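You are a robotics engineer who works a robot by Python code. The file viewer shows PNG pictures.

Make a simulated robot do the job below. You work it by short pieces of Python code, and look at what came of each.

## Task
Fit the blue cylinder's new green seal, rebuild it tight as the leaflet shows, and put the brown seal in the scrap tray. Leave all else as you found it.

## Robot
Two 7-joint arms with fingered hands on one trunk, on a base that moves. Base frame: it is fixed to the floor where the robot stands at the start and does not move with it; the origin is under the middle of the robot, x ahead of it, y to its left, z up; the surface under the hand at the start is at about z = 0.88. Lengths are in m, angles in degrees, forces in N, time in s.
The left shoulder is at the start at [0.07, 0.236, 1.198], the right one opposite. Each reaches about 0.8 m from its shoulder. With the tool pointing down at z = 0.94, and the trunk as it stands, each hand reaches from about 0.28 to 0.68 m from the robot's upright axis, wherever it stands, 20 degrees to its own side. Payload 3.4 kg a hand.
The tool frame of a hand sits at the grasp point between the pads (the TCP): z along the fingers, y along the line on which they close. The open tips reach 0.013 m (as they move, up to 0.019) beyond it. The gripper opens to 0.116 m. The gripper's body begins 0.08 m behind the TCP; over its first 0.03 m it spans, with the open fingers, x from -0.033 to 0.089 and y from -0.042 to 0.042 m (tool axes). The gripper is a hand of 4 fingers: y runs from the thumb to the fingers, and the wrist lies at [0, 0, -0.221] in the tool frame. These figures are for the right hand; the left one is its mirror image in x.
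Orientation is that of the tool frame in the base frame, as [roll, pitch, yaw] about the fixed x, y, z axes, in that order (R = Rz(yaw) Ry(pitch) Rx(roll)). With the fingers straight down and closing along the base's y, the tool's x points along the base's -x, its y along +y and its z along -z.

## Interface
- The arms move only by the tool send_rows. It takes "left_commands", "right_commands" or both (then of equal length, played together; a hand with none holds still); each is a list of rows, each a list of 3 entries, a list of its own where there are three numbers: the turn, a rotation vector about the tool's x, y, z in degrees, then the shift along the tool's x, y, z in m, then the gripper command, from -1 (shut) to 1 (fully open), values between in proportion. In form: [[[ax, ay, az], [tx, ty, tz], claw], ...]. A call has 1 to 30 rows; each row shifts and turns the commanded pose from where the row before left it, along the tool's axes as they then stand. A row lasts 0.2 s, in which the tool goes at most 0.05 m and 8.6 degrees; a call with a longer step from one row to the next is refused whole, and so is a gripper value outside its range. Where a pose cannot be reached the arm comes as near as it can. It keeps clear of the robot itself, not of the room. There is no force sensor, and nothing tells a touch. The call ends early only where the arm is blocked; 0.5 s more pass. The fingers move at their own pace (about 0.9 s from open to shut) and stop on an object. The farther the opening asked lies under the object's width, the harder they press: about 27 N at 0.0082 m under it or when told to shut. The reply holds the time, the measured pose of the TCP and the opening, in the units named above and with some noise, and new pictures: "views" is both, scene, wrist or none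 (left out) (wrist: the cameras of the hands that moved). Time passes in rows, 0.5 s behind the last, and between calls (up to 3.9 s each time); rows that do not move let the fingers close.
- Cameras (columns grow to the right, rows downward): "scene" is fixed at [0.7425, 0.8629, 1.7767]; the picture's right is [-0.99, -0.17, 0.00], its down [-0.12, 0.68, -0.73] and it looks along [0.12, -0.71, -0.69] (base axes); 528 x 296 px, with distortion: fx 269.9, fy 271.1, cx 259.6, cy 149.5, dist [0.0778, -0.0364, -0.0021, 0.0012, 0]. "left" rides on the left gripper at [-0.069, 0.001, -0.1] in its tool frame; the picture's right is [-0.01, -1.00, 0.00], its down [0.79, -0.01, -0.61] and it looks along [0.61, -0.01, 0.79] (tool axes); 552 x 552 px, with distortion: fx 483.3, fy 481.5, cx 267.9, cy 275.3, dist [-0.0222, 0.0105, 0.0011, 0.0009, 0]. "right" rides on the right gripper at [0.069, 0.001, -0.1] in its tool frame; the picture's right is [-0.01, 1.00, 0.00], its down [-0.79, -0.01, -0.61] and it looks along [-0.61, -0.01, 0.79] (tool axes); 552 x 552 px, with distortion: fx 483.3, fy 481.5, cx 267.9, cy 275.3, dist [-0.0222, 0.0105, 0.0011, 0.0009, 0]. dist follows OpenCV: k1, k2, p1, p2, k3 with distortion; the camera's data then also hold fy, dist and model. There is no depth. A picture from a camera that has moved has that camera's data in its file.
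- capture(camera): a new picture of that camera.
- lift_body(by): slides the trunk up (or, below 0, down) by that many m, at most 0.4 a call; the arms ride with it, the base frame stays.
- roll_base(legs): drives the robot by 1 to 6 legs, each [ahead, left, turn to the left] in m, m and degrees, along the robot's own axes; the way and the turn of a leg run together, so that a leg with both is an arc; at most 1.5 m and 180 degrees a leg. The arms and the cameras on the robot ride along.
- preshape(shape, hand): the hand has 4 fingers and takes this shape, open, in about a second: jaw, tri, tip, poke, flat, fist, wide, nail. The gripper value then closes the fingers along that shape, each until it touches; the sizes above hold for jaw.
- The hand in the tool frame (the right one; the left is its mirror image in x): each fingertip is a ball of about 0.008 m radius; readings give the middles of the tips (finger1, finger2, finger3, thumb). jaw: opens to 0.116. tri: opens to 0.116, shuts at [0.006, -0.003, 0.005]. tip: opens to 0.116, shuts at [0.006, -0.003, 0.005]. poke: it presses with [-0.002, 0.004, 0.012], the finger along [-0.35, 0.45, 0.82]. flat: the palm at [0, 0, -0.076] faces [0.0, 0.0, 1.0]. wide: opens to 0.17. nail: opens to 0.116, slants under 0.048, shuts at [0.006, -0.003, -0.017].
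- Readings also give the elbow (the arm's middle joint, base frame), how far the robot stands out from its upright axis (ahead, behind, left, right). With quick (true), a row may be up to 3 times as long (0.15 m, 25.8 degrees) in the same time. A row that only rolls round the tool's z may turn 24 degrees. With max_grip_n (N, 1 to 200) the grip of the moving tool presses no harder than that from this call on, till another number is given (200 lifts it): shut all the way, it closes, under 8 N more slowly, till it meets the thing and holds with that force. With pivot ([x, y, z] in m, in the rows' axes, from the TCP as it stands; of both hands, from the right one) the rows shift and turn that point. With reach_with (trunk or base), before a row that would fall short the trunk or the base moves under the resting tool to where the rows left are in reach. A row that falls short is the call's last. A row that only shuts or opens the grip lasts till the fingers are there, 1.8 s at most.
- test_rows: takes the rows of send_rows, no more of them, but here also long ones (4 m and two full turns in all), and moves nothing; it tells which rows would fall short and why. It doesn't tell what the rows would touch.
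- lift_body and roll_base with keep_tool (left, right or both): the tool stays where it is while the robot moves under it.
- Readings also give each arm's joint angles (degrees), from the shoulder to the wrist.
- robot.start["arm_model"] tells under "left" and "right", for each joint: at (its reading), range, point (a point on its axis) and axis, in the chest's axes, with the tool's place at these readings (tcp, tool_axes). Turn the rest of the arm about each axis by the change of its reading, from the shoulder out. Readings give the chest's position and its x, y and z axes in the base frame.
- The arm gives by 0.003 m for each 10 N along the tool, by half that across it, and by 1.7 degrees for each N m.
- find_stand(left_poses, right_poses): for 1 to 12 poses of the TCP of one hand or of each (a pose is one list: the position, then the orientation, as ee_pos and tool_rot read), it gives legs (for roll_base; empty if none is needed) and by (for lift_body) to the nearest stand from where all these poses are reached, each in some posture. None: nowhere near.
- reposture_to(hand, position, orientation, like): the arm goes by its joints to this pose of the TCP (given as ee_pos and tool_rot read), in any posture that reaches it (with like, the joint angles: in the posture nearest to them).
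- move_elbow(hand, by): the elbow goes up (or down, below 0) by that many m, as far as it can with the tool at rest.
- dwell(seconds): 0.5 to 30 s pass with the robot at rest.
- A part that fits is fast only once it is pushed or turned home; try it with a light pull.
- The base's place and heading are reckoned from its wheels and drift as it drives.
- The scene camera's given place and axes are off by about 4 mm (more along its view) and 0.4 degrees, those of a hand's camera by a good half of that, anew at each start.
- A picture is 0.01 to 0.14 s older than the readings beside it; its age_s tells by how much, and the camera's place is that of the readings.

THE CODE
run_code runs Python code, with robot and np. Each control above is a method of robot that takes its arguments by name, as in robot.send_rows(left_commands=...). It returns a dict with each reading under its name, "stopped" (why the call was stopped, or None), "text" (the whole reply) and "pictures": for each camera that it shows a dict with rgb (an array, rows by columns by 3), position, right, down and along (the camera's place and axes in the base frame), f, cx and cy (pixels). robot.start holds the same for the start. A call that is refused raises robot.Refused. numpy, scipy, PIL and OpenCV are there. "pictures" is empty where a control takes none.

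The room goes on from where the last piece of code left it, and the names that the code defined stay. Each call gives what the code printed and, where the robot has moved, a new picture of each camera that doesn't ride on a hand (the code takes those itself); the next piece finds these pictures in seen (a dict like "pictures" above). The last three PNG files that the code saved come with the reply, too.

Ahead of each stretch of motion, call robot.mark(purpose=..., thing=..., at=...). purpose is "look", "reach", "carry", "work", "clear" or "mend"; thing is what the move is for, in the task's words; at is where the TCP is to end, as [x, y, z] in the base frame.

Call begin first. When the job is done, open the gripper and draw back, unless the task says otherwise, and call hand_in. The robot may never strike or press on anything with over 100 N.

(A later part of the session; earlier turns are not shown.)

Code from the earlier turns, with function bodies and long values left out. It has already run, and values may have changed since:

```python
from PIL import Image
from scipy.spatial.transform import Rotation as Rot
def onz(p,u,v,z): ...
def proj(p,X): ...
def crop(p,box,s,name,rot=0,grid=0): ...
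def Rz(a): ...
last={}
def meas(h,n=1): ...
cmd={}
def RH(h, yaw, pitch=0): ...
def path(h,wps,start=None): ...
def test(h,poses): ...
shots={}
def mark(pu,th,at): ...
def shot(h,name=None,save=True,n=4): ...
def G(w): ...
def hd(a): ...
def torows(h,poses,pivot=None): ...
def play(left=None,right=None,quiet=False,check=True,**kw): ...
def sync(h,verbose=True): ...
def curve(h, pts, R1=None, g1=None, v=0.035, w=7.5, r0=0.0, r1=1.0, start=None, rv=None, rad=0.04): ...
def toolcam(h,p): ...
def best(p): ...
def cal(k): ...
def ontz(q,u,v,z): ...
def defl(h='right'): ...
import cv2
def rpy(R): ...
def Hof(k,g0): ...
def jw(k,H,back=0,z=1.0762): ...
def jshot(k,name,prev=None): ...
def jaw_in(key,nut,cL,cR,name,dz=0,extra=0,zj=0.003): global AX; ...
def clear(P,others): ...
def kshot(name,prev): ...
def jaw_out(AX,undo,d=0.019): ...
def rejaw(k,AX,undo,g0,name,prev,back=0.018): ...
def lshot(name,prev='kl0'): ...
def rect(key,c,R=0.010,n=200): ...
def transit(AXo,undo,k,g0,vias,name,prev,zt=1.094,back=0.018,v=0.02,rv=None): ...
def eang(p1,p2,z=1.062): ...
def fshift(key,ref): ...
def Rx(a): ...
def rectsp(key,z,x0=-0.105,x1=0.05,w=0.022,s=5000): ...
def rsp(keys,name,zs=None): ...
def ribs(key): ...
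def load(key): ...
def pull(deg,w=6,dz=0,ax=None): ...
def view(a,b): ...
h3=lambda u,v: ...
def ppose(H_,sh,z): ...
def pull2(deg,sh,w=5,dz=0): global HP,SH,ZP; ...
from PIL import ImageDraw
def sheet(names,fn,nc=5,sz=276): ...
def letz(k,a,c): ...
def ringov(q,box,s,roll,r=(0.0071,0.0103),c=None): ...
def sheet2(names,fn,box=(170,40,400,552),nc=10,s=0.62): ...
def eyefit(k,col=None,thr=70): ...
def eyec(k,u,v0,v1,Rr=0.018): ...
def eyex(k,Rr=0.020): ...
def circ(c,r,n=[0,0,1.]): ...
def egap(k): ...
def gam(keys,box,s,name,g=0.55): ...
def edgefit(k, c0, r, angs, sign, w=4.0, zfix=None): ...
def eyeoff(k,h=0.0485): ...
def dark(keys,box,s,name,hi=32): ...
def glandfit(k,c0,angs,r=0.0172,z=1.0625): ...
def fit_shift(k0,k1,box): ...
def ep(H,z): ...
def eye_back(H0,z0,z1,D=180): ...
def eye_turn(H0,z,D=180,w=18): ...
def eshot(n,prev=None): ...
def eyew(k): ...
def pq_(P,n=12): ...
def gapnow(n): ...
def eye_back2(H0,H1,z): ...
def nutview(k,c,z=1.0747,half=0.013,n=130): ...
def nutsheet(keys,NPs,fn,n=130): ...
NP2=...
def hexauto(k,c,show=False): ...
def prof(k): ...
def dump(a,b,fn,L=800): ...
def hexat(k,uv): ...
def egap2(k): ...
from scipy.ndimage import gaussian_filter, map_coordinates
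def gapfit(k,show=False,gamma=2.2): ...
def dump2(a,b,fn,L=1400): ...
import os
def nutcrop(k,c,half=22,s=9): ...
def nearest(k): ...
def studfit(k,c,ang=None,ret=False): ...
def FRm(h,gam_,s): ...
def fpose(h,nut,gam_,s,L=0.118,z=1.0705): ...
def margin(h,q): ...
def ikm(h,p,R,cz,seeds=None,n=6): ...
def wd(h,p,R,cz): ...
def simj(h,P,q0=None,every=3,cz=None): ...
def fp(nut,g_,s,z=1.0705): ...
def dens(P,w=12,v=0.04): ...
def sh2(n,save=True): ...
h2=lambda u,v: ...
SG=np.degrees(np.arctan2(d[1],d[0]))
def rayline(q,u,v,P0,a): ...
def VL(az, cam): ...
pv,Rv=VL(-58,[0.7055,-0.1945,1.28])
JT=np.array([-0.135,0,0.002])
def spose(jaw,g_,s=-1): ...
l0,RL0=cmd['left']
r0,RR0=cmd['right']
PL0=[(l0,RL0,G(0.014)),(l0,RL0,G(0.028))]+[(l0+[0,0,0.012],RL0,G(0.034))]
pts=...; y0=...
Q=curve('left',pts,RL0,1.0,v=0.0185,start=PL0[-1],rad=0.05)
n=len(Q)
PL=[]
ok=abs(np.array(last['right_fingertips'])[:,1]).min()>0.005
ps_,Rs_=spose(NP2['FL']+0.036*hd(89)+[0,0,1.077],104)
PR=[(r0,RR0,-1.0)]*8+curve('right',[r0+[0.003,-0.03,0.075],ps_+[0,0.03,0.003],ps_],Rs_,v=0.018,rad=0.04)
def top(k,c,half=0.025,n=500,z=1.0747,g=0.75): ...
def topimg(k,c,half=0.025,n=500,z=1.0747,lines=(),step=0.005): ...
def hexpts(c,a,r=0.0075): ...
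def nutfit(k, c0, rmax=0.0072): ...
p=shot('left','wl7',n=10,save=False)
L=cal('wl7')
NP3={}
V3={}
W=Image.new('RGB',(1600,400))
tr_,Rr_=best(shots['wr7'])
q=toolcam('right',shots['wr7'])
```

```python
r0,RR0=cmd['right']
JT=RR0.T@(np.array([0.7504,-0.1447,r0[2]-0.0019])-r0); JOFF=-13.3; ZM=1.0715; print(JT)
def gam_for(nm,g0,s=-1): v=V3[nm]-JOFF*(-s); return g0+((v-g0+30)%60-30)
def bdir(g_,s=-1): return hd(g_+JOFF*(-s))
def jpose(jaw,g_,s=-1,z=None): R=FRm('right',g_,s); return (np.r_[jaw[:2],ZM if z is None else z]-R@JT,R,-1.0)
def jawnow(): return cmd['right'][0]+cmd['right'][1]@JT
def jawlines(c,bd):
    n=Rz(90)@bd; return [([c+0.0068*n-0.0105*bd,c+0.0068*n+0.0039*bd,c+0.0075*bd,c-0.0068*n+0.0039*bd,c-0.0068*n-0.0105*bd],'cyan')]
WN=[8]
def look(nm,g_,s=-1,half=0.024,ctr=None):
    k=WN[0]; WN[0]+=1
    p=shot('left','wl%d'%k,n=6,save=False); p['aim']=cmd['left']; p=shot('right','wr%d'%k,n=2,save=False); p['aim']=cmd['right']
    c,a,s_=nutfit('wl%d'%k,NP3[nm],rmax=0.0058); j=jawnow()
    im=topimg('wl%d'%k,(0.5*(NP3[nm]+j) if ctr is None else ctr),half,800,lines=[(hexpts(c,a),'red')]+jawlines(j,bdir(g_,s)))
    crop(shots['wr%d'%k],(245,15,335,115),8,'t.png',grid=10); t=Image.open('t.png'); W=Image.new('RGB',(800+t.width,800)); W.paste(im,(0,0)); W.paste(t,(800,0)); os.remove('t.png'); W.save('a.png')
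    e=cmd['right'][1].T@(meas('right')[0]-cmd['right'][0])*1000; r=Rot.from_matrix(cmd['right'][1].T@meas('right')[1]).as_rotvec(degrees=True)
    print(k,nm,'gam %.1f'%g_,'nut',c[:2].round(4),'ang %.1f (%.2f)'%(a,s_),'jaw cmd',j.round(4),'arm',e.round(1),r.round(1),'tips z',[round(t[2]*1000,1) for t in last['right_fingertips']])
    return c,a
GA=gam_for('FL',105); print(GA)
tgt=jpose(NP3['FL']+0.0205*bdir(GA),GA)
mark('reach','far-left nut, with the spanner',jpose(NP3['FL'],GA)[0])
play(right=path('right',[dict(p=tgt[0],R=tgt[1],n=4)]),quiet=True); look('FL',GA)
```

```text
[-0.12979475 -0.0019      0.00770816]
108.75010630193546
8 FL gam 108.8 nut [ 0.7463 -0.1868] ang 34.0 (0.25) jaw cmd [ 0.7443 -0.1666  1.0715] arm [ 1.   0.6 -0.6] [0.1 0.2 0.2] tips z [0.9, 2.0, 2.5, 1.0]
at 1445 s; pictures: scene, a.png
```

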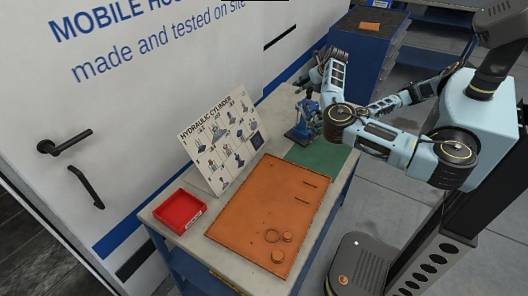

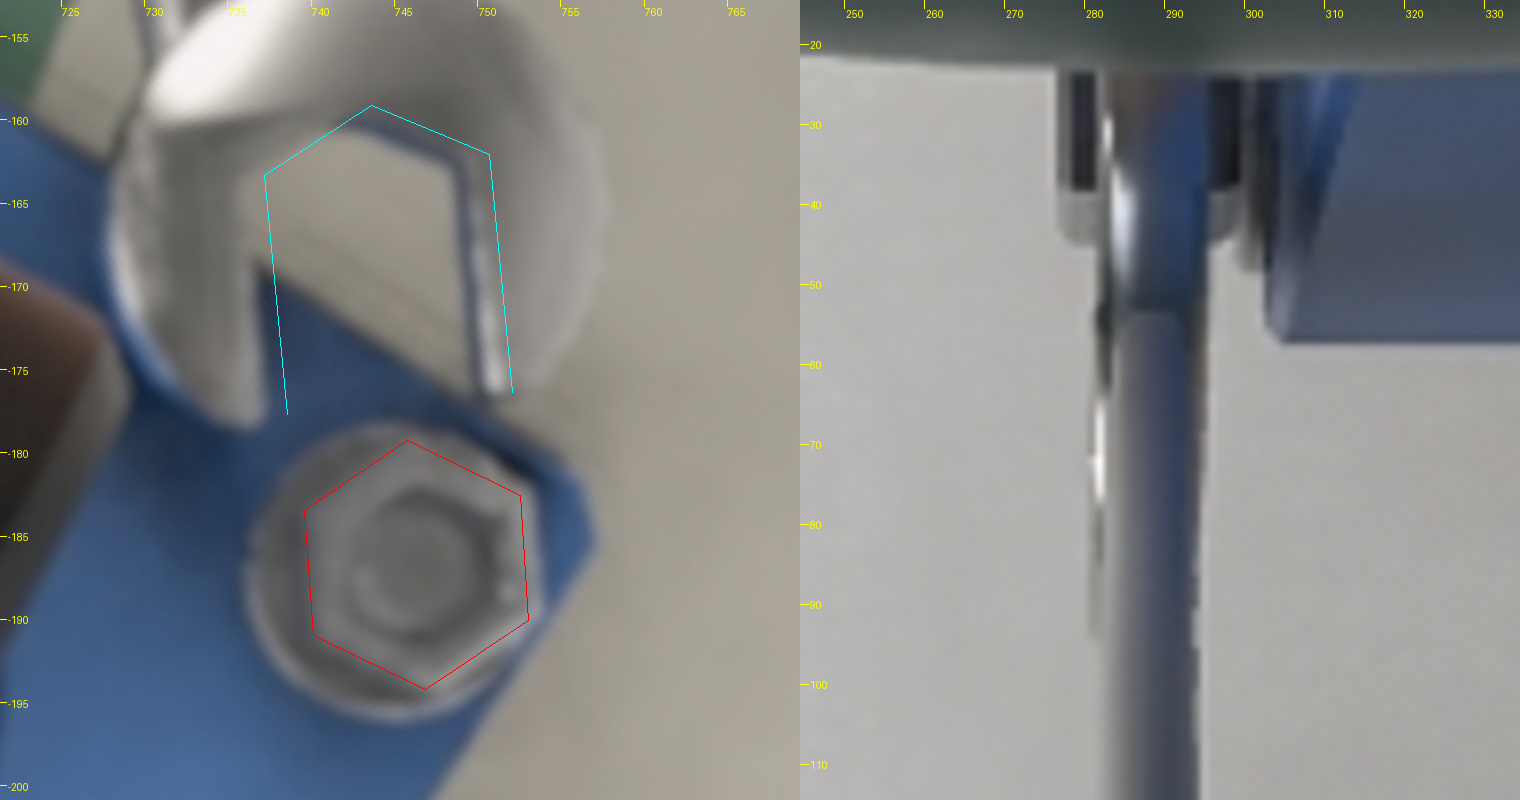

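```python
def fixjaw(dx,dy,dang=0):
    global JT,JOFF
    JT=JT+cmd['right'][1].T@np.array([dx,dy,0])*1e-3; JOFF+=dang
fixjaw(-1.3,-0.5,1.0); V3['FL']=35.0; GA=gam_for('FL',105); print(GA,JT)
def slide_in(nm,g_,s=-1,b0=0.0165,b1=0.0003):
    P=[jpose(NP3[nm]+b*bdir(g_,s),g_,s) for b in (b0+0.001,b0,0.0135,0.010,0.006,0.0025,b1)]
    play(right=P,quiet=True)
slide_in('FL',GA); look('FL',GA)
```

```text
107.3 [-0.12985034 -0.0019      0.00631643]
9 FL gam 107.3 nut [ 0.7454 -0.1878] ang 35.1 (0.40) jaw cmd [ 0.7463 -0.1867  1.0715] arm [ 1.9 -0.8  0. ] [ 0.3 -0.  -0.1] tips z [0.9, 2.0, 2.5, 1.0]
at 1447 s; pictures: scene, a.png
```

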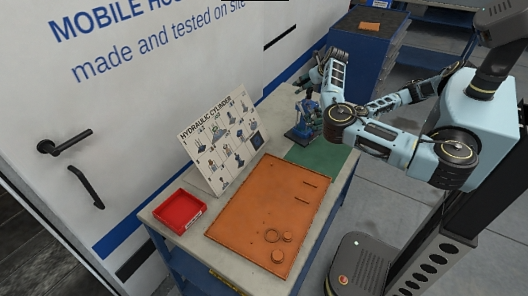

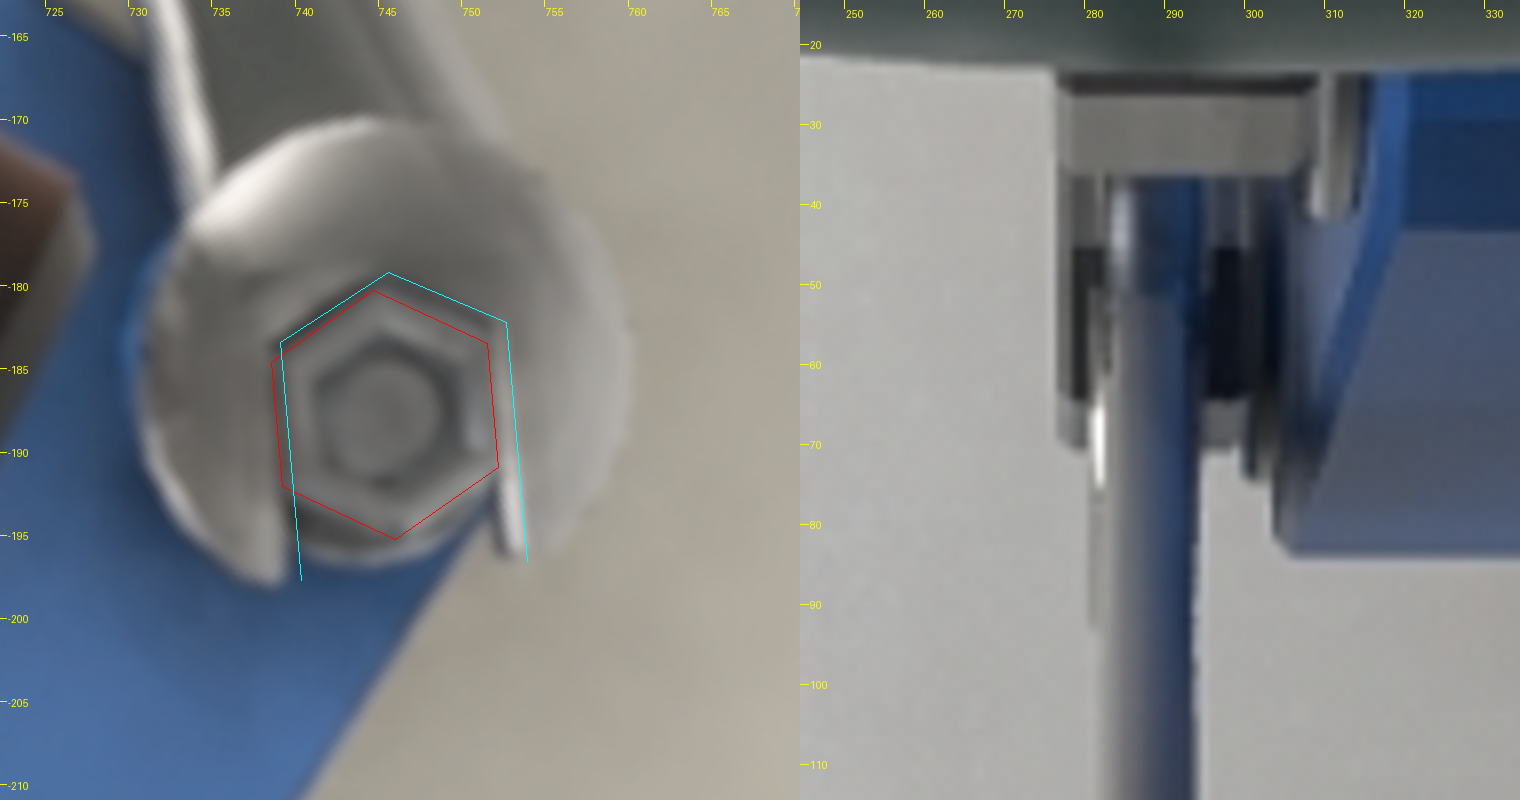

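```python
def allnuts(k):
    out={nm:nutfit(k,NP3[nm],rmax=0.0058) for nm in NP3}
    print('   ',' '.join('%s %.1f (%+.1f,%+.1f)'%(nm,v[1],*((v[0]-NP3[nm])[:2]*1000)) for nm,v in out.items()))
    a=shots['wl7']['rgb'].mean(2).astype(np.float32); b=shots[k]['rgb'].mean(2).astype(np.float32); W=np.eye(2,3,dtype=np.float32); W[:,2]=60,370
    try: _,W=cv2.findTransformECC(a[370:440,60:160],b,W,cv2.MOTION_TRANSLATION,(3,100,1e-6),None,3); print('    mat corner px',(W[:,2]-[60,370]).round(2))
    except Exception as e: pass
    return out
for k in ('wl7','wl8','wl9'): allnuts(k)
def turnnut(nm,dg,s=-1,w=5):
    global GA
    j=jawnow(); n=max(1,int(np.ceil(abs(dg)/w)))
    play(right=[jpose(j,GA-dg*(i+1)/n,s,j[2]) for i in range(n)],quiet=True); GA-=dg
    look(nm,GA,s); allnuts('wl%d'%(WN[0]-1))
mark('work','far-left nut: tighten with the spanner',jpose(NP3['FL'],GA-40)[0])
turnnut('FL',22,w=5.5)
```

```text
NR 32.1 (-0.0,-0.0) NL 34.1 (-0.0,+0.0) FL 34.4 (+0.0,+0.0) FR 47.4 (-0.0,-0.0)
    mat corner px [ 0.02 -0.02]
    NR 31.8 (+0.1,+0.1) NL 35.7 (-0.0,+0.1) FL 34.0 (+0.1,+0.2) FR 46.8 (+0.0,+0.0)
    mat corner px [0.19 0.06]
    NR 32.2 (-0.7,-0.7) NL 32.9 (-0.6,-0.6) FL 35.1 (-0.9,-0.8) FR 45.0 (-0.9,-0.7)
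    mat corner px [-0.5   0.63]
10 FL gam 85.3 nut [ 0.7453 -0.1878] ang 18.4 (0.38) jaw cmd [ 0.7463 -0.1867  1.0715] arm [ 1.7 -0.5 -2.8] [ 0.2  0.5 -0. ] tips z [0.9, 2.0, 2.5, 1.3]
    NR 32.3 (-0.5,-0.8) NL 33.0 (-0.8,-0.8) FL 18.4 (-1.0,-0.8) FR 45.6 (-0.8,-0.7)
    mat corner px [-0.37  0.83]
at 1448 s; pictures: scene, a.png
```

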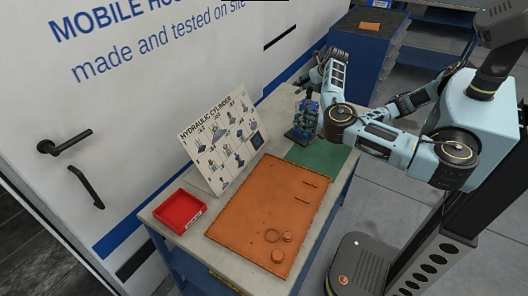

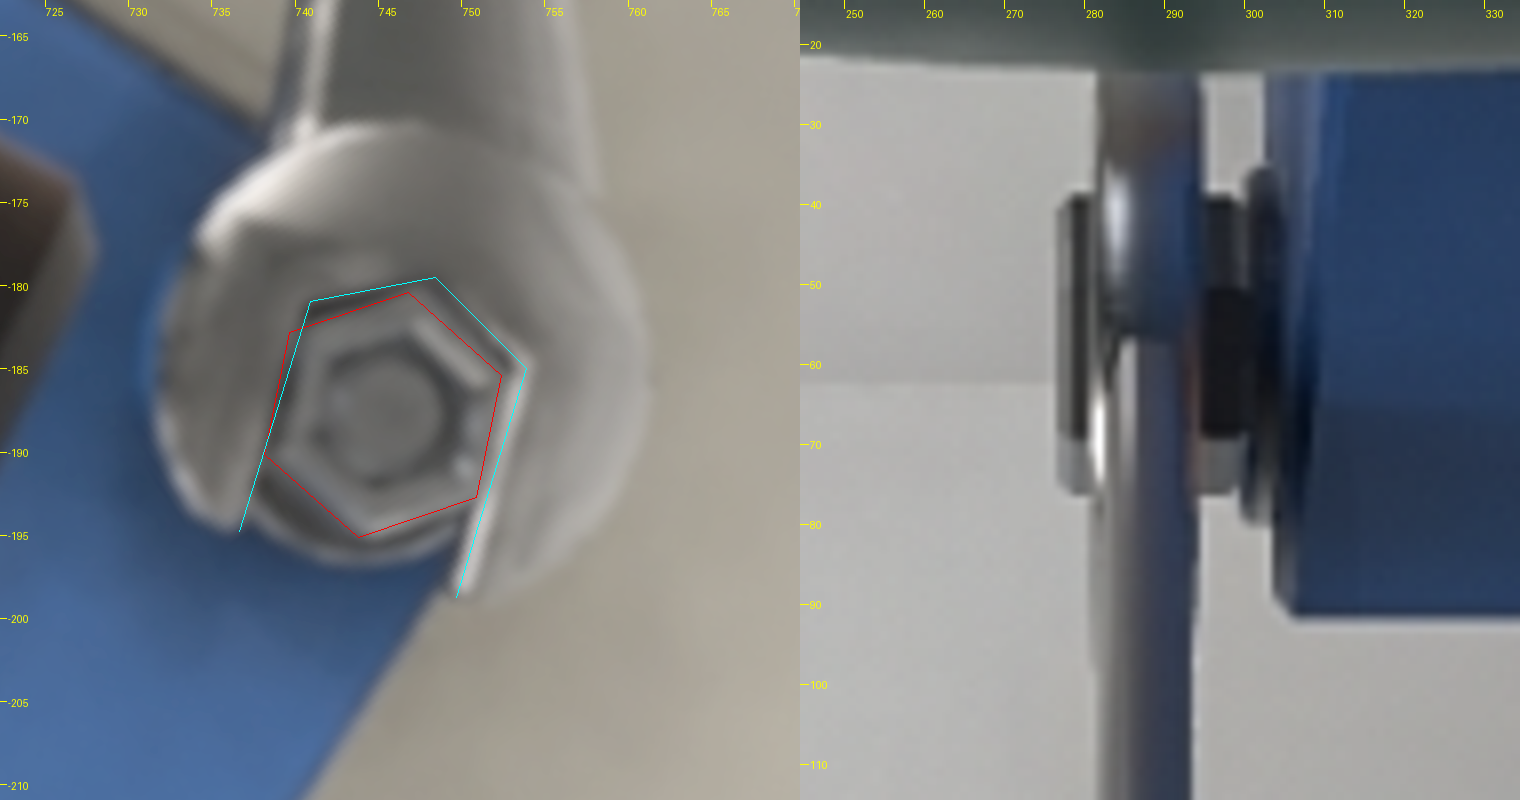

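```python
turnnut('FL',6,w=3); turnnut('FL',6,w=3)
```

```text
11 FL gam 79.3 nut [ 0.7456 -0.1886] ang 11.5 (0.32) jaw cmd [ 0.7463 -0.1867  1.0715] arm [ 2.8 -0.2 -2.8] [0.3 0.9 0.2] tips z [0.9, 2.0, 2.5, 1.3]
    NR 32.1 (-0.5,-1.2) NL 35.0 (-0.7,-1.3) FL 11.5 (-0.7,-1.7) FR 46.3 (-0.7,-1.3)
    mat corner px [-1.41  1.06]
12 FL gam 73.3 nut [ 0.7456 -0.1886] ang 8.1 (0.38) jaw cmd [ 0.7463 -0.1867  1.0715] arm [ 2.5  1.4 -3.7] [ 0.2  0.8 -0.1] tips z [0.9, 2.0, 2.5, 1.3]
    NR 31.9 (-0.5,-1.2) NL 33.2 (-0.6,-1.4) FL 8.1 (-0.6,-1.7) FR 47.5 (-0.8,-1.1)
    mat corner px [-1.01  1.02]
at 1450 s; pictures: scene, a.png
```

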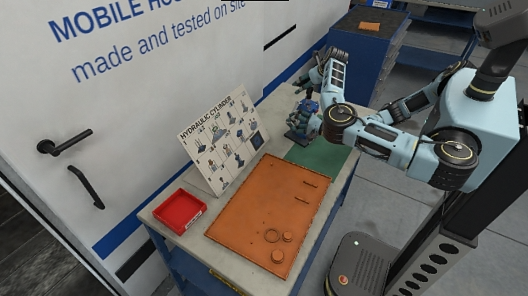

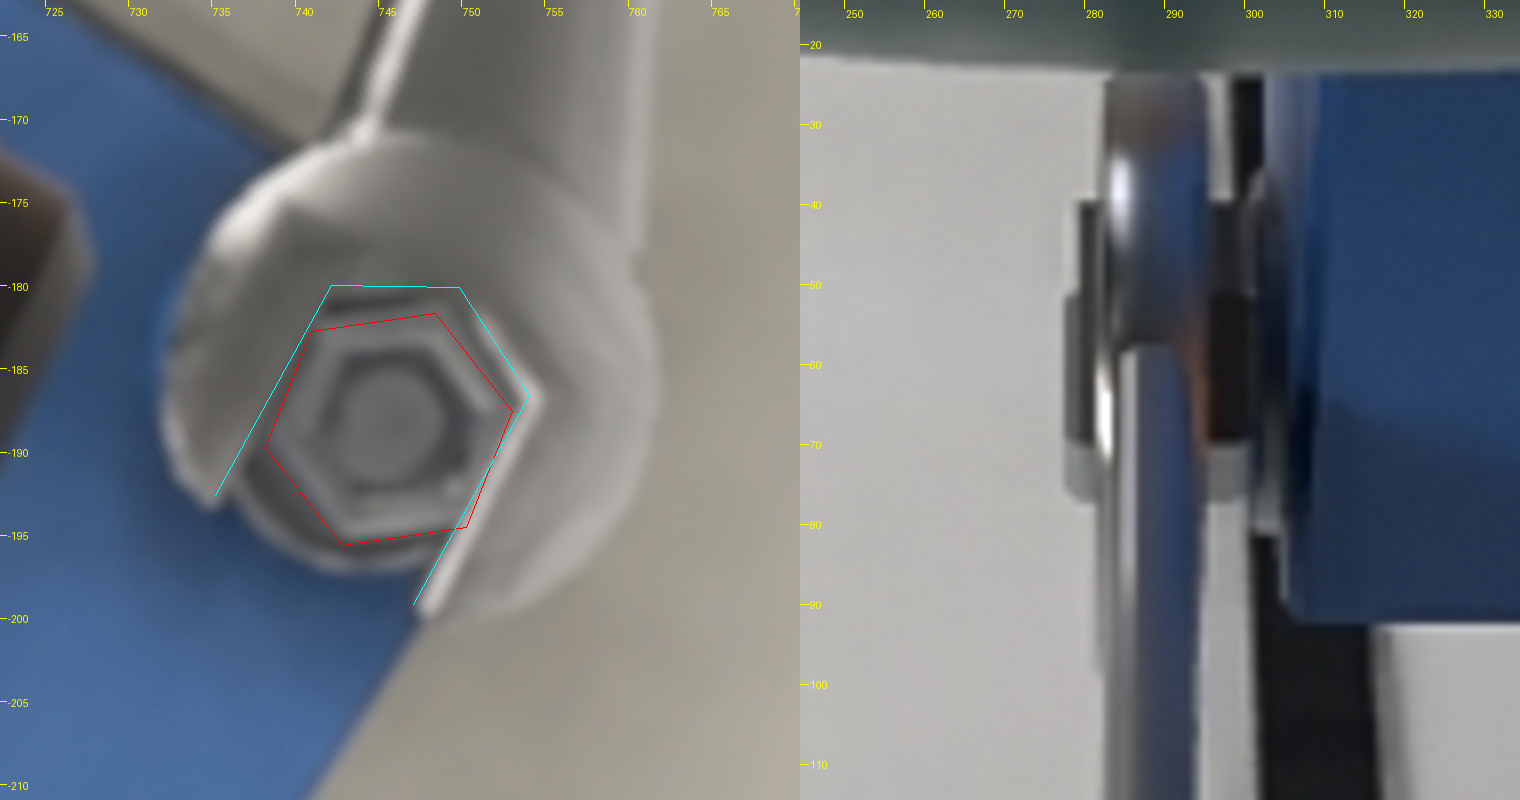

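```python
turnnut('FL',7,w=2.4)
```

```text
13 FL gam 66.3 nut [ 0.7458 -0.1879] ang 1.8 (0.37) jaw cmd [ 0.7463 -0.1867  1.0715] arm [ 1.2 -0.7 -3.9] [ 0.3  0.8 -0. ] tips z [0.9, 2.0, 2.5, 1.3]
    NR 32.1 (-0.2,-0.5) NL 33.1 (-0.2,-0.7) FL 1.8 (-0.5,-0.9) FR 46.7 (-0.4,-0.7)
    mat corner px [-0.73  1.05]
at 1451 s; pictures: scene, a.png
```

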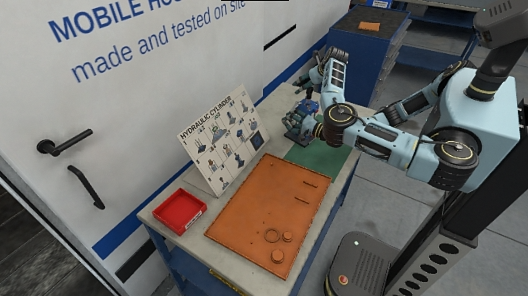

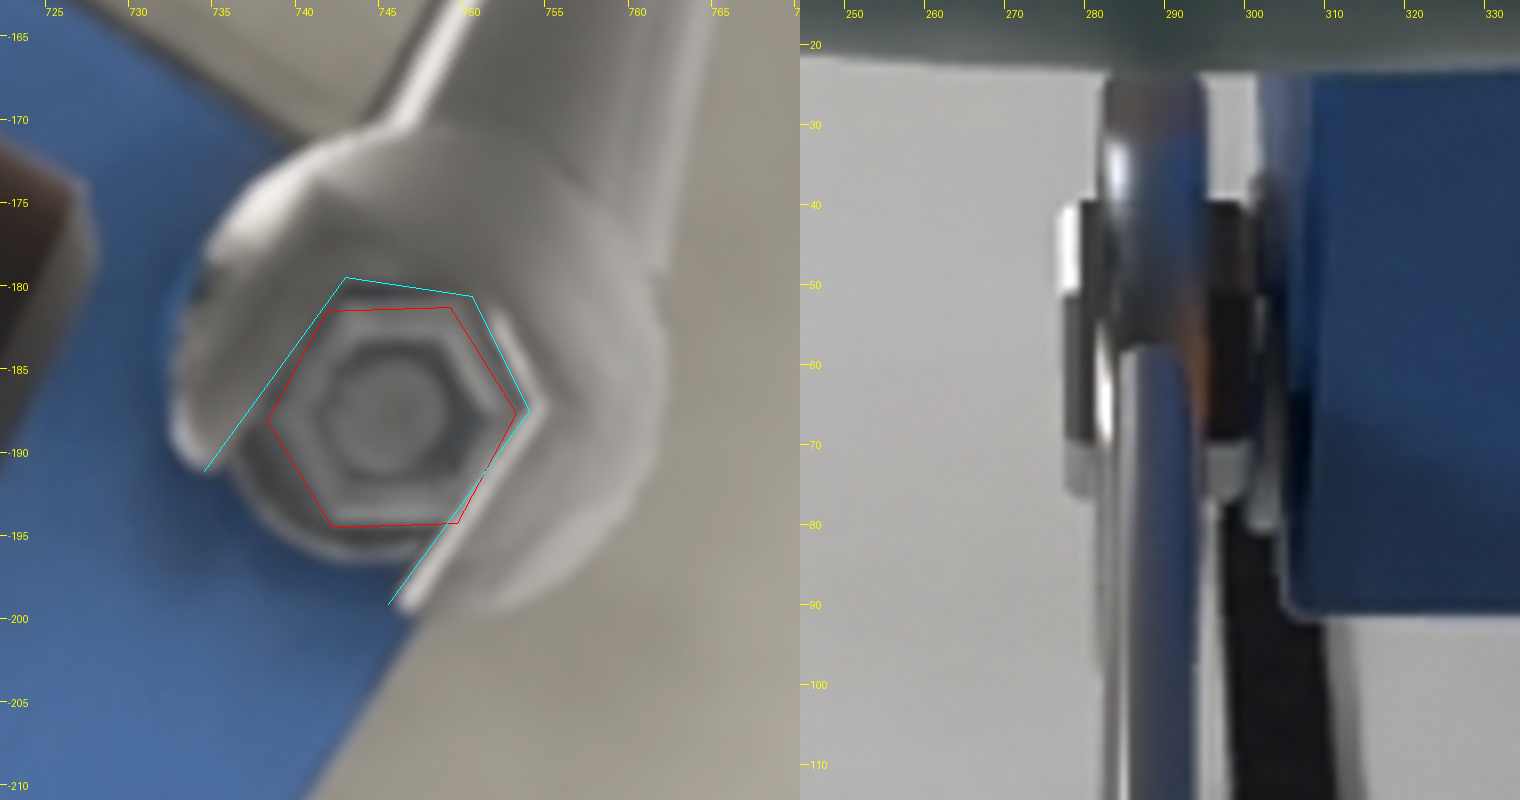

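```python
def jaw_move(nm,g1,vias,s=-1,back=0.0205,v=0.016,start=None):
    p0,R0,_=start if start else (*cmd['right'],-1); j0=p0+R0@JT; je=np.r_[(NP3[nm]+back*bdir(g1,s))[:2],ZM]
    Q=curve('right',[np.array(list(x)+[ZM])[:3] for x in vias]+[je],FRm('right',g1,s),v=v,w=7.5,start=(j0,R0,-1.0),rad=0.015,r0=0.0,r1=0.9)
    return [(p-R@JT,R,-1.0) for p,R,g in Q]
def slide_out(gn,s=-1,d=0.020):
    j=jawnow(); P=[jpose(j,0.5*(GA+gn),s),jpose(j,gn,s)]
    return P+[jpose(j+b*bdir(gn,s),gn,s) for b in (0.004,0.012,d)]
V3.update(FL=1.8,NL=33.6,NR=32.2,FR=46.6)
P=slide_out(gam_for('FL',70)-0.5); g1=gam_for('NL',105); print(g1)
Q=jaw_move('NL',g1,[(0.755,-0.146),(0.722,-0.125),(0.697,-0.125)],start=P[-1])
mark('clear','far-left nut',P[-1][0]); play(right=P,quiet=True)
mark('reach','near-left nut, with the spanner',jpose(NP3['NL'],g1)[0]); play(right=Q,quiet=True); GA=g1
look('NL',GA); allnuts('wl%d'%(WN[0]-1))
```

```text
105.9
14 NL gam 105.9 nut [ 0.696  -0.1557] ang 35.3 (0.34) jaw cmd [ 0.6959 -0.1346  1.0715] arm [1.  0.7 1. ] [-0.1  0.1  0.2] tips z [2.6, 0.7, 2.5, 2.0]
    NR 32.2 (-1.2,-0.5) NL 35.3 (-1.2,-0.6) FL 59.1 (-1.2,-0.4) FR 45.9 (-1.1,-0.5)
    mat corner px [-1.07  0.01]
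at 1455 s; pictures: scene, a.png
```

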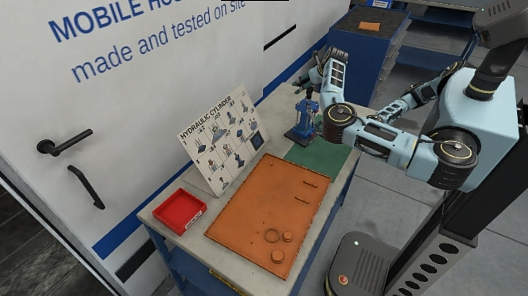

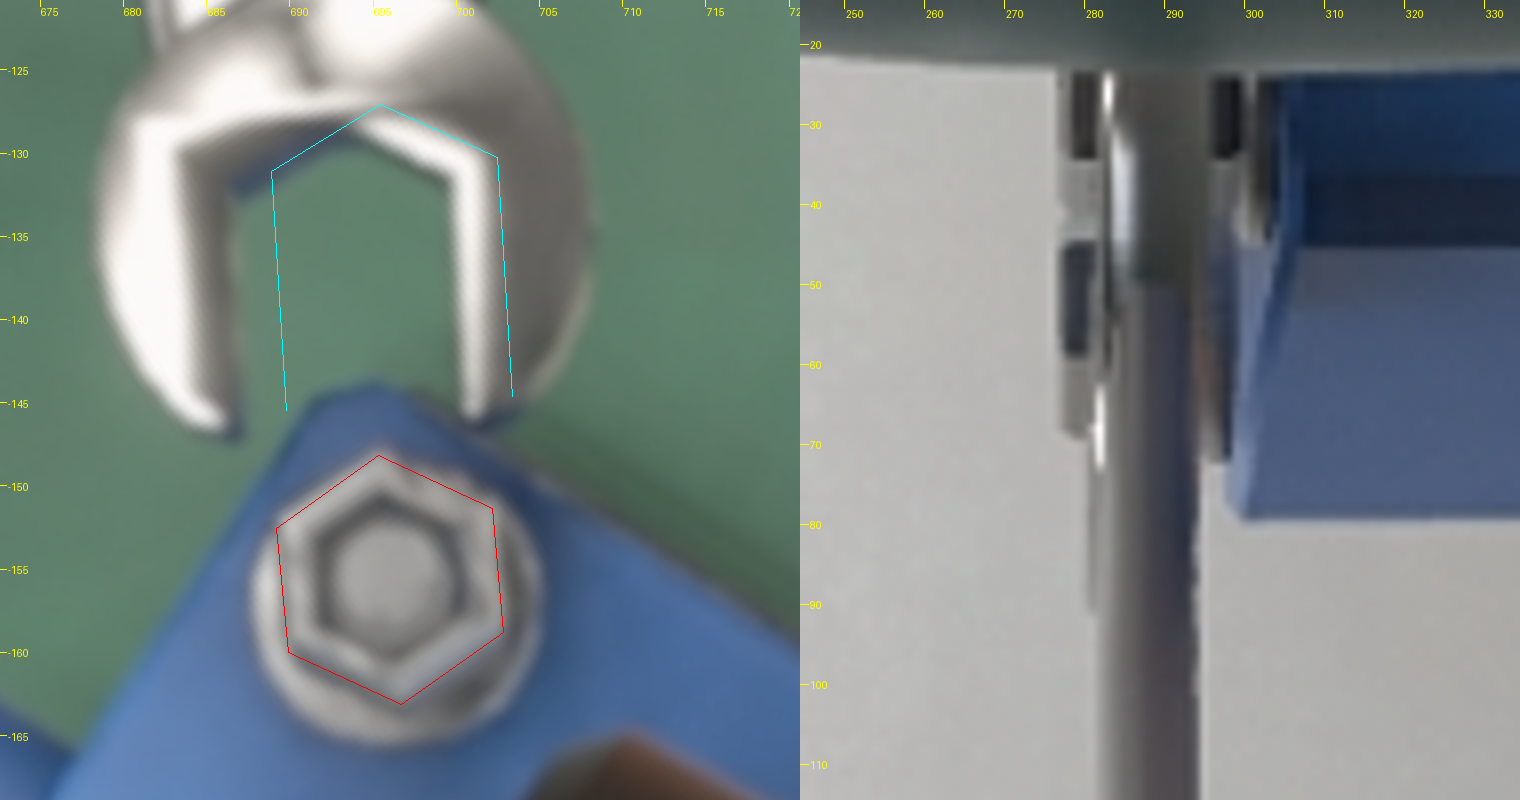

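```python
def renut(k):
    o={nm:nutfit(k,NP3[nm],rmax=0.0058)[0] for nm in NP3}; d=np.median([o[nm]-NP3[nm] for nm in NP3],0)
    for nm in NP3: NP3[nm]=NP3[nm]+d
    print('nuts shift',(d*1000).round(1))
renut('wl14'); fixjaw(-2.7,-1.1); V3['NL']=34.2; GA=gam_for('NL',105); print(GA,JT)
slide_in('NL',GA); look('NL',GA); allnuts('wl%d'%(WN[0]-1))
```

```text
nuts shift [-1.2 -0.5  0. ]
106.5 [-0.13016856 -0.0019      0.00341838]
15 NL gam 106.5 nut [ 0.6967 -0.1589] ang 33.7 (0.28) jaw cmd [ 0.696  -0.1552  1.0715] arm [13.4  0.5  0.7] [0.1 0.7 0.1] tips z [2.6, 0.7, 2.5, 1.9]
    NR 32.2 (+0.7,-3.2) NL 33.7 (+0.7,-3.4) FL 57.9 (-0.1,-2.5) FR 46.8 (+0.4,-2.8)
    mat corner px [-3.47  4.  ]
at 1456 s; pictures: scene, a.png
```

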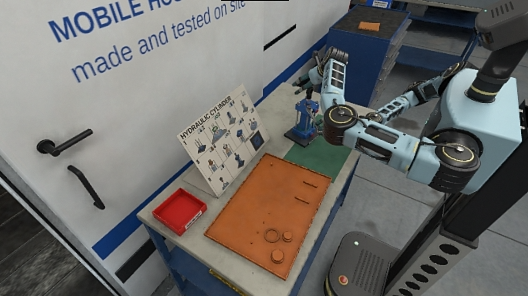

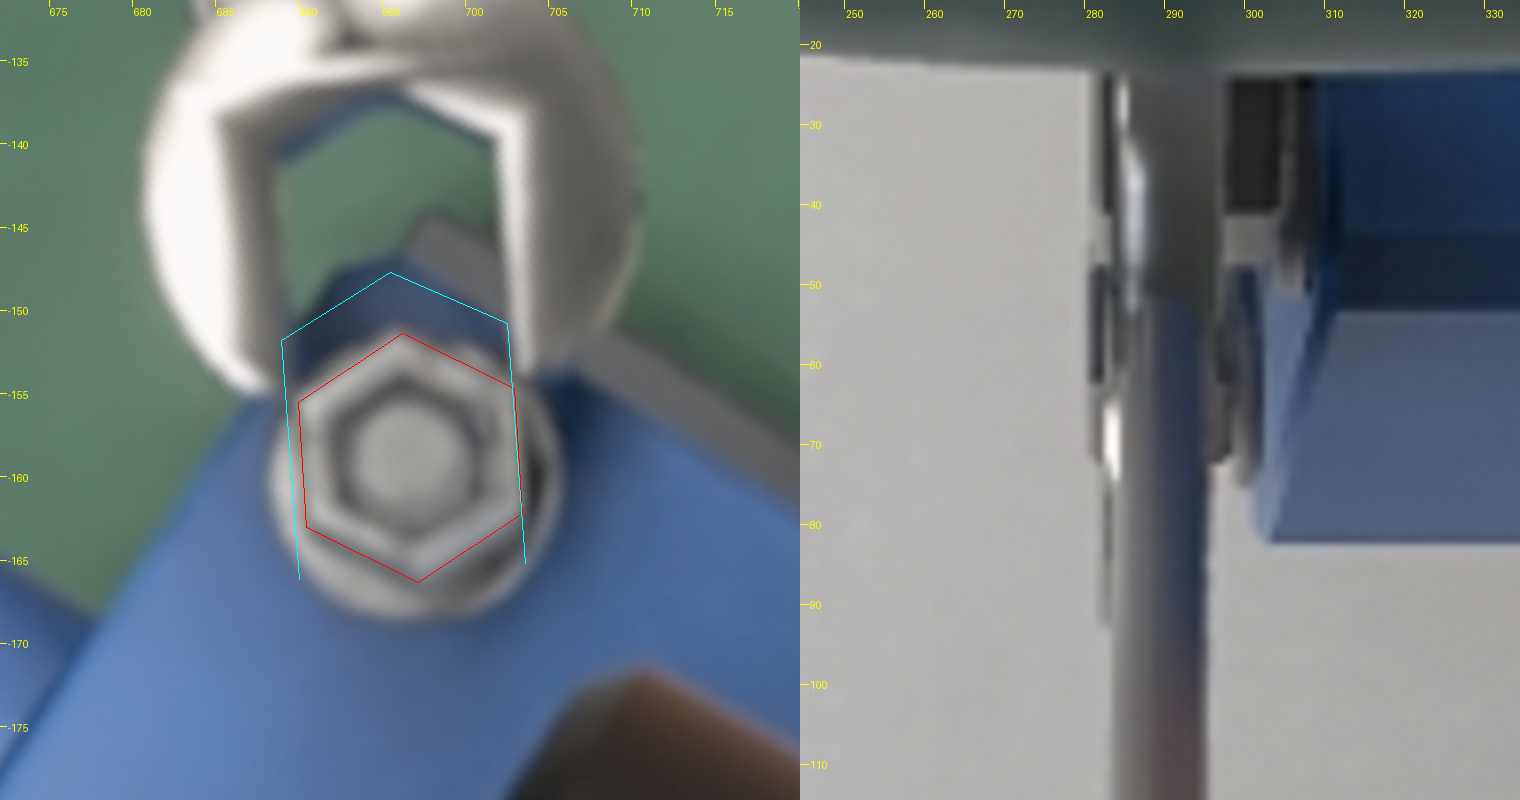

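```python
mark('mend','near-left nut, with the spanner',jpose(NP3['NL']+0.0165*bdir(GA),GA)[0])
fixjaw(-0.5,0)
play(right=[jpose(NP3['NL']+b*bdir(GA),GA) for b in (0.005,0.011,0.0158)],quiet=True); look('NL',GA); allnuts('wl%d'%(WN[0]-1))
```

```text
16 NL gam 106.5 nut [ 0.6963 -0.1553] ang 36.0 (0.36) jaw cmd [ 0.6949 -0.1397  1.0715] arm [-0.1 -0.1 -0.4] [-0.  -0.4  0.1] tips z [1.4, 0.7, 2.2, 1.4]
    NR 32.2 (+0.3,+0.3) NL 36.0 (+0.3,+0.2) FL 59.3 (+0.5,+0.9) FR 47.8 (+0.3,+0.2)
    mat corner px [-0.17 -0.3 ]
at 1457 s; pictures: scene, a.png
```

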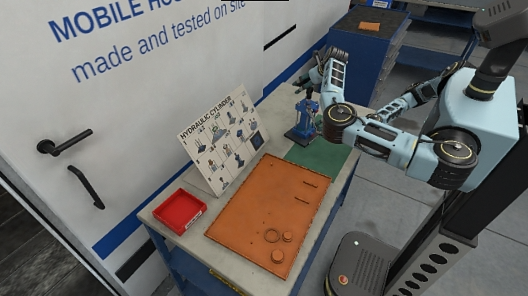

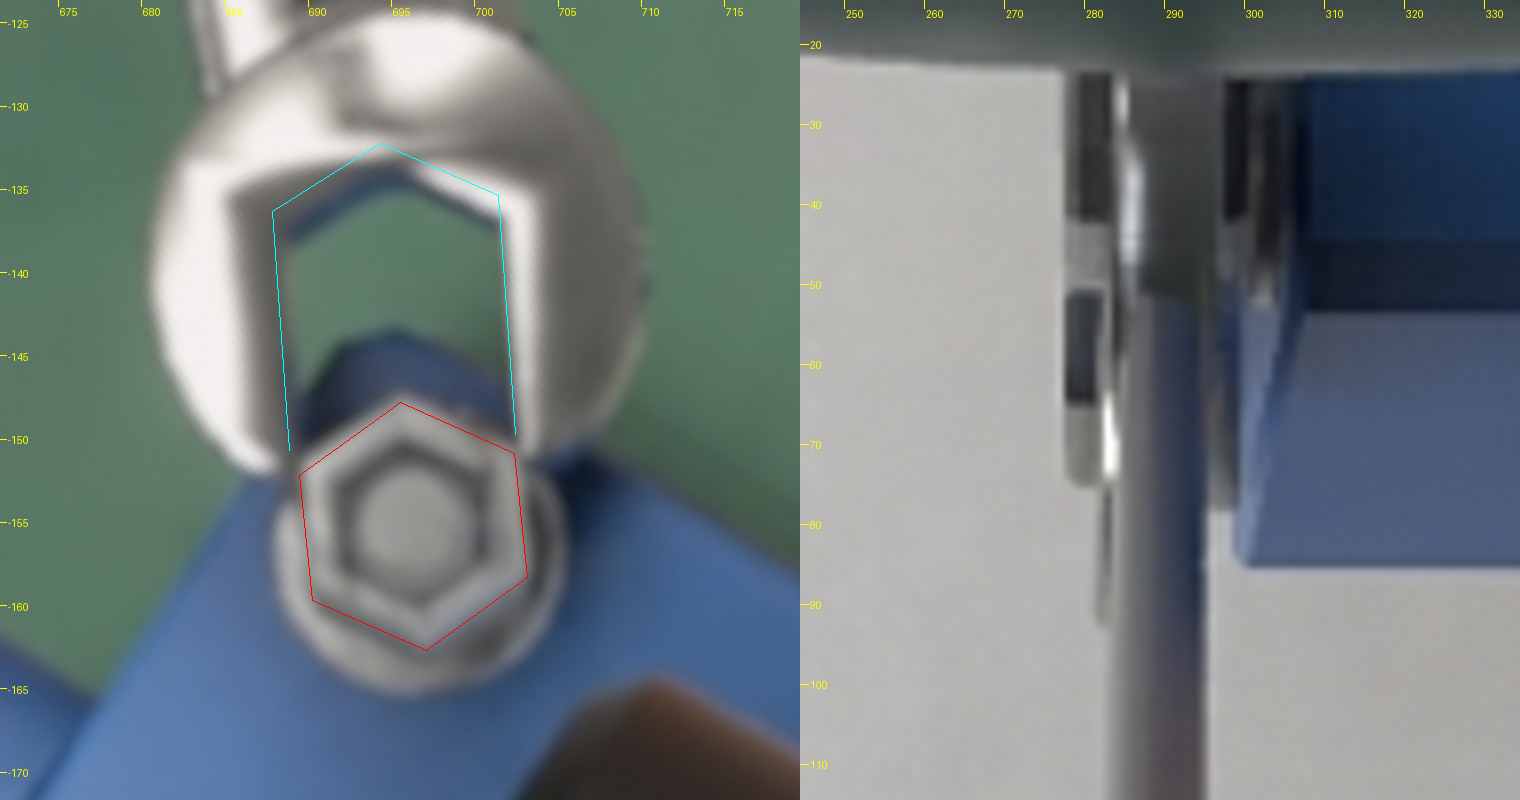

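```python
def creep_in(nm,tot,s=-1,first=0.004,dl=0.0,dz=0.0):
    j=jawnow(); b=bdir(GA,s); n_=Rz(90)@b; j=j+dl*n_+[0,0,dz]
    play(right=[jpose(j-d*b,GA,s,j[2]) for d in (0.0003,first*0.5,first)],quiet=True)
    e=cmd['right'][1].T@(meas('right')[0]-cmd['right'][0])*1000; print('first',e.round(1))
    if e[0]>2.6: look(nm,GA,s); return False
    n=max(2,int(np.ceil((tot-first)/0.004)))
    play(right=[jpose(j-d*b,GA,s,j[2]) for d in np.linspace(first,tot,n+1)[1:]],quiet=True); look(nm,GA,s); return True
mark('reach','near-left nut, with the spanner',jpose(NP3['NL'],GA)[0])
fixjaw(0.4,-1.2); JT[1]-=0.0007
creep_in('NL',0.0142,dz=0.0007)
```

```text
first [3.1 2.  0.6]
17 NL gam 106.5 nut [ 0.6968 -0.1565] ang 35.1 (0.27) jaw cmd [ 0.6956 -0.1449  1.0715] arm [3.1 2.  0.6] [-0.  -0.1  0.2] tips z [1.4, 0.7, 2.2, 1.4]
at 1458 s; pictures: scene, a.png
```

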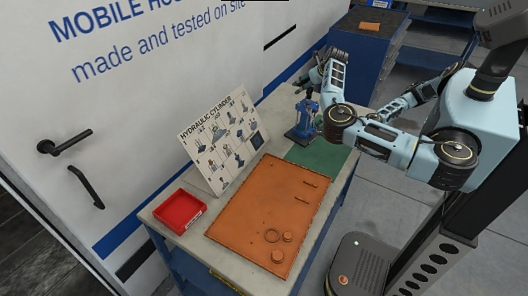

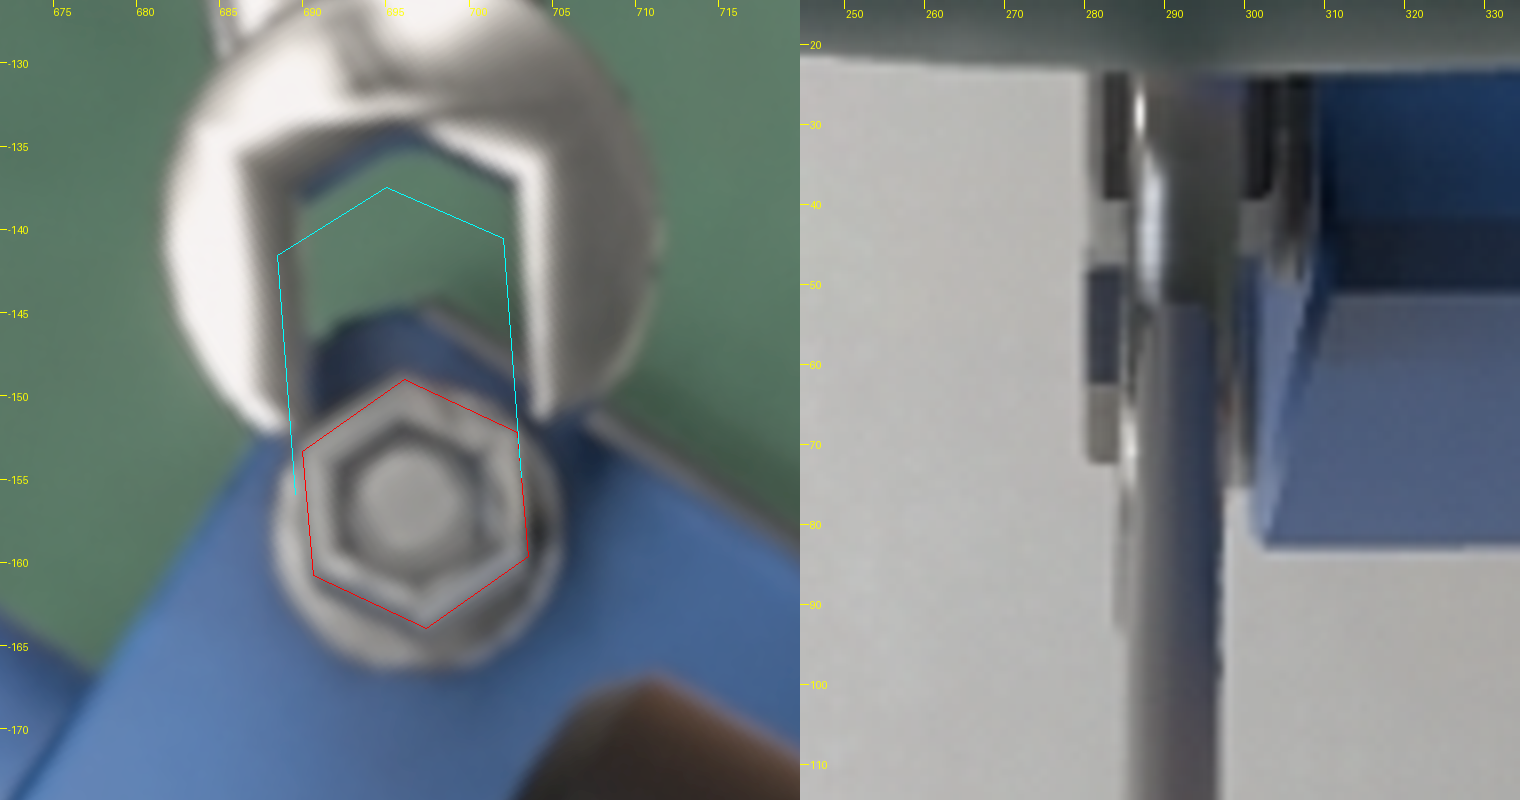

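```python
j=jawnow(); b=bdir(GA); n_=Rz(90)@b
mark('mend','near-left nut, with the spanner',jpose(NP3['NL'],GA)[0])
P=[jpose(j+d*b+l*n_,GA,-1,j[2]+0.0003) for d,l in ((0.0025,0),(0.0036,0.0002),(0.0030,0.0004),(0.0020,0.0005),(0.0010,0.0006),(0.0002,0.0006))]
play(right=P,quiet=True); look('NL',GA)
```

```text
18 NL gam 106.5 nut [ 0.6967 -0.1565] ang 33.8 (0.30) jaw cmd [ 0.695  -0.1448  1.0718] arm [ 3.1  1.3 -0.2] [-0.  -0.   0.1] tips z [1.4, 0.7, 2.2, 1.4]
at 1460 s; pictures: scene, a.png
```

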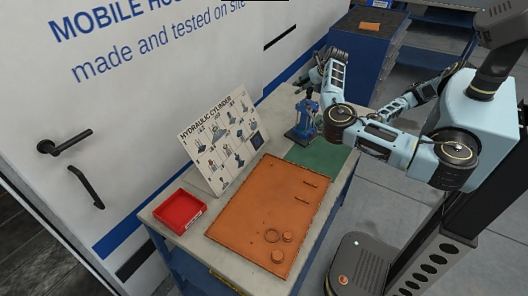

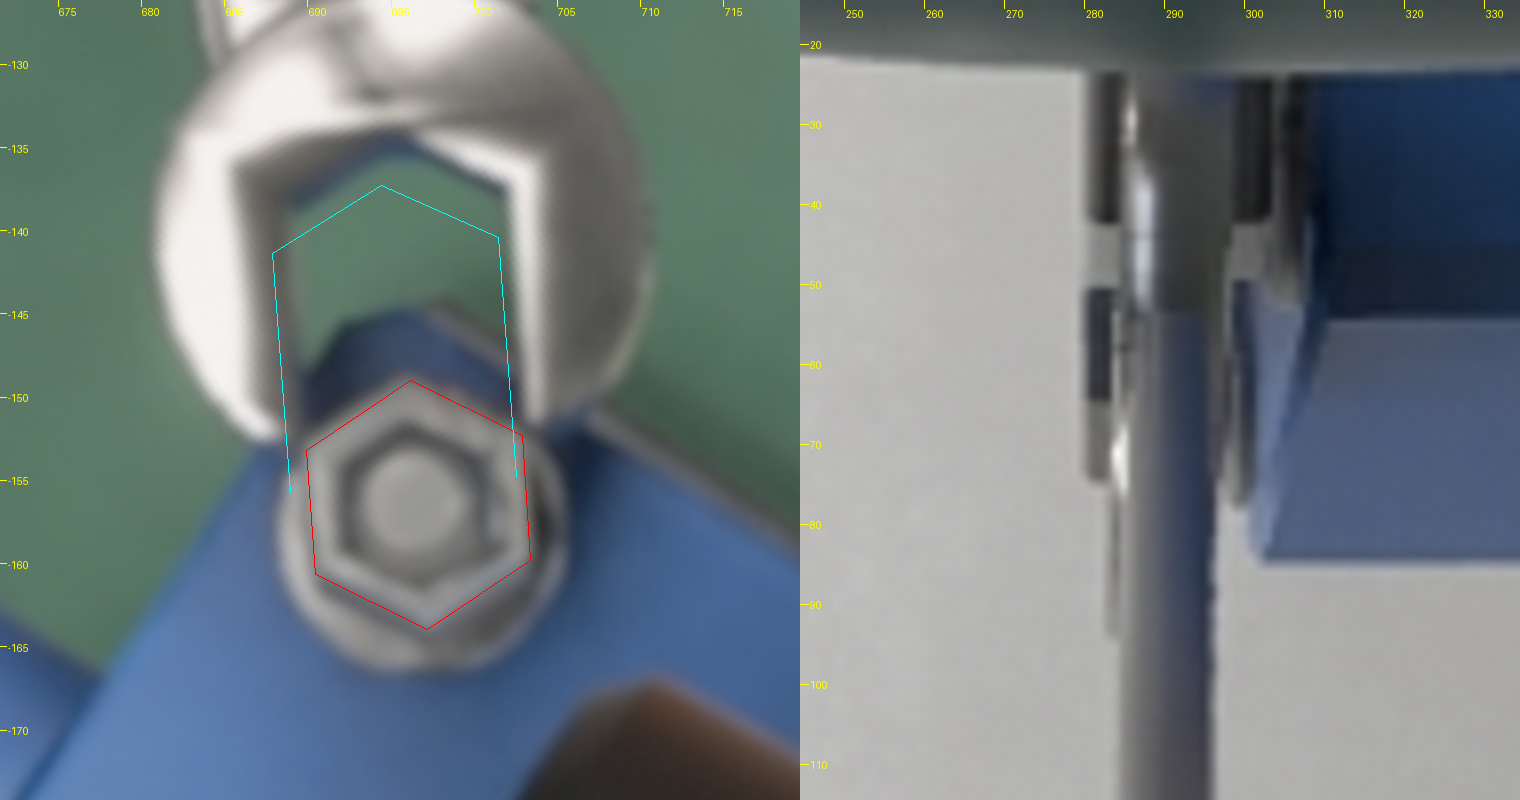

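```python
j=jawnow(); b=bdir(GA); n_=Rz(90)@b
P=[jpose(j+d*1e-3*b+l*1e-3*n_,GA,-1,j[2]) for d,l in ((1.5,0),(2.2,-0.5),(2.1,-1.1),(1.9,-1.7),(1.8,-0.9),(1.7,-0.1),(1.6,0.7),(1.4,1.4),(1.0,0.6),(0.3,0),(-0.5,0))]
play(right=P,quiet=True); look('NL',GA)
```

```text
19 NL gam 106.5 nut [ 0.6965 -0.1564] ang 35.4 (0.33) jaw cmd [ 0.695  -0.1453  1.0718] arm [3.5 1.8 0. ] [-0.  -0.   0.1] tips z [1.4, 0.7, 2.2, 0.5]
at 1462 s; pictures: scene, a.png
```

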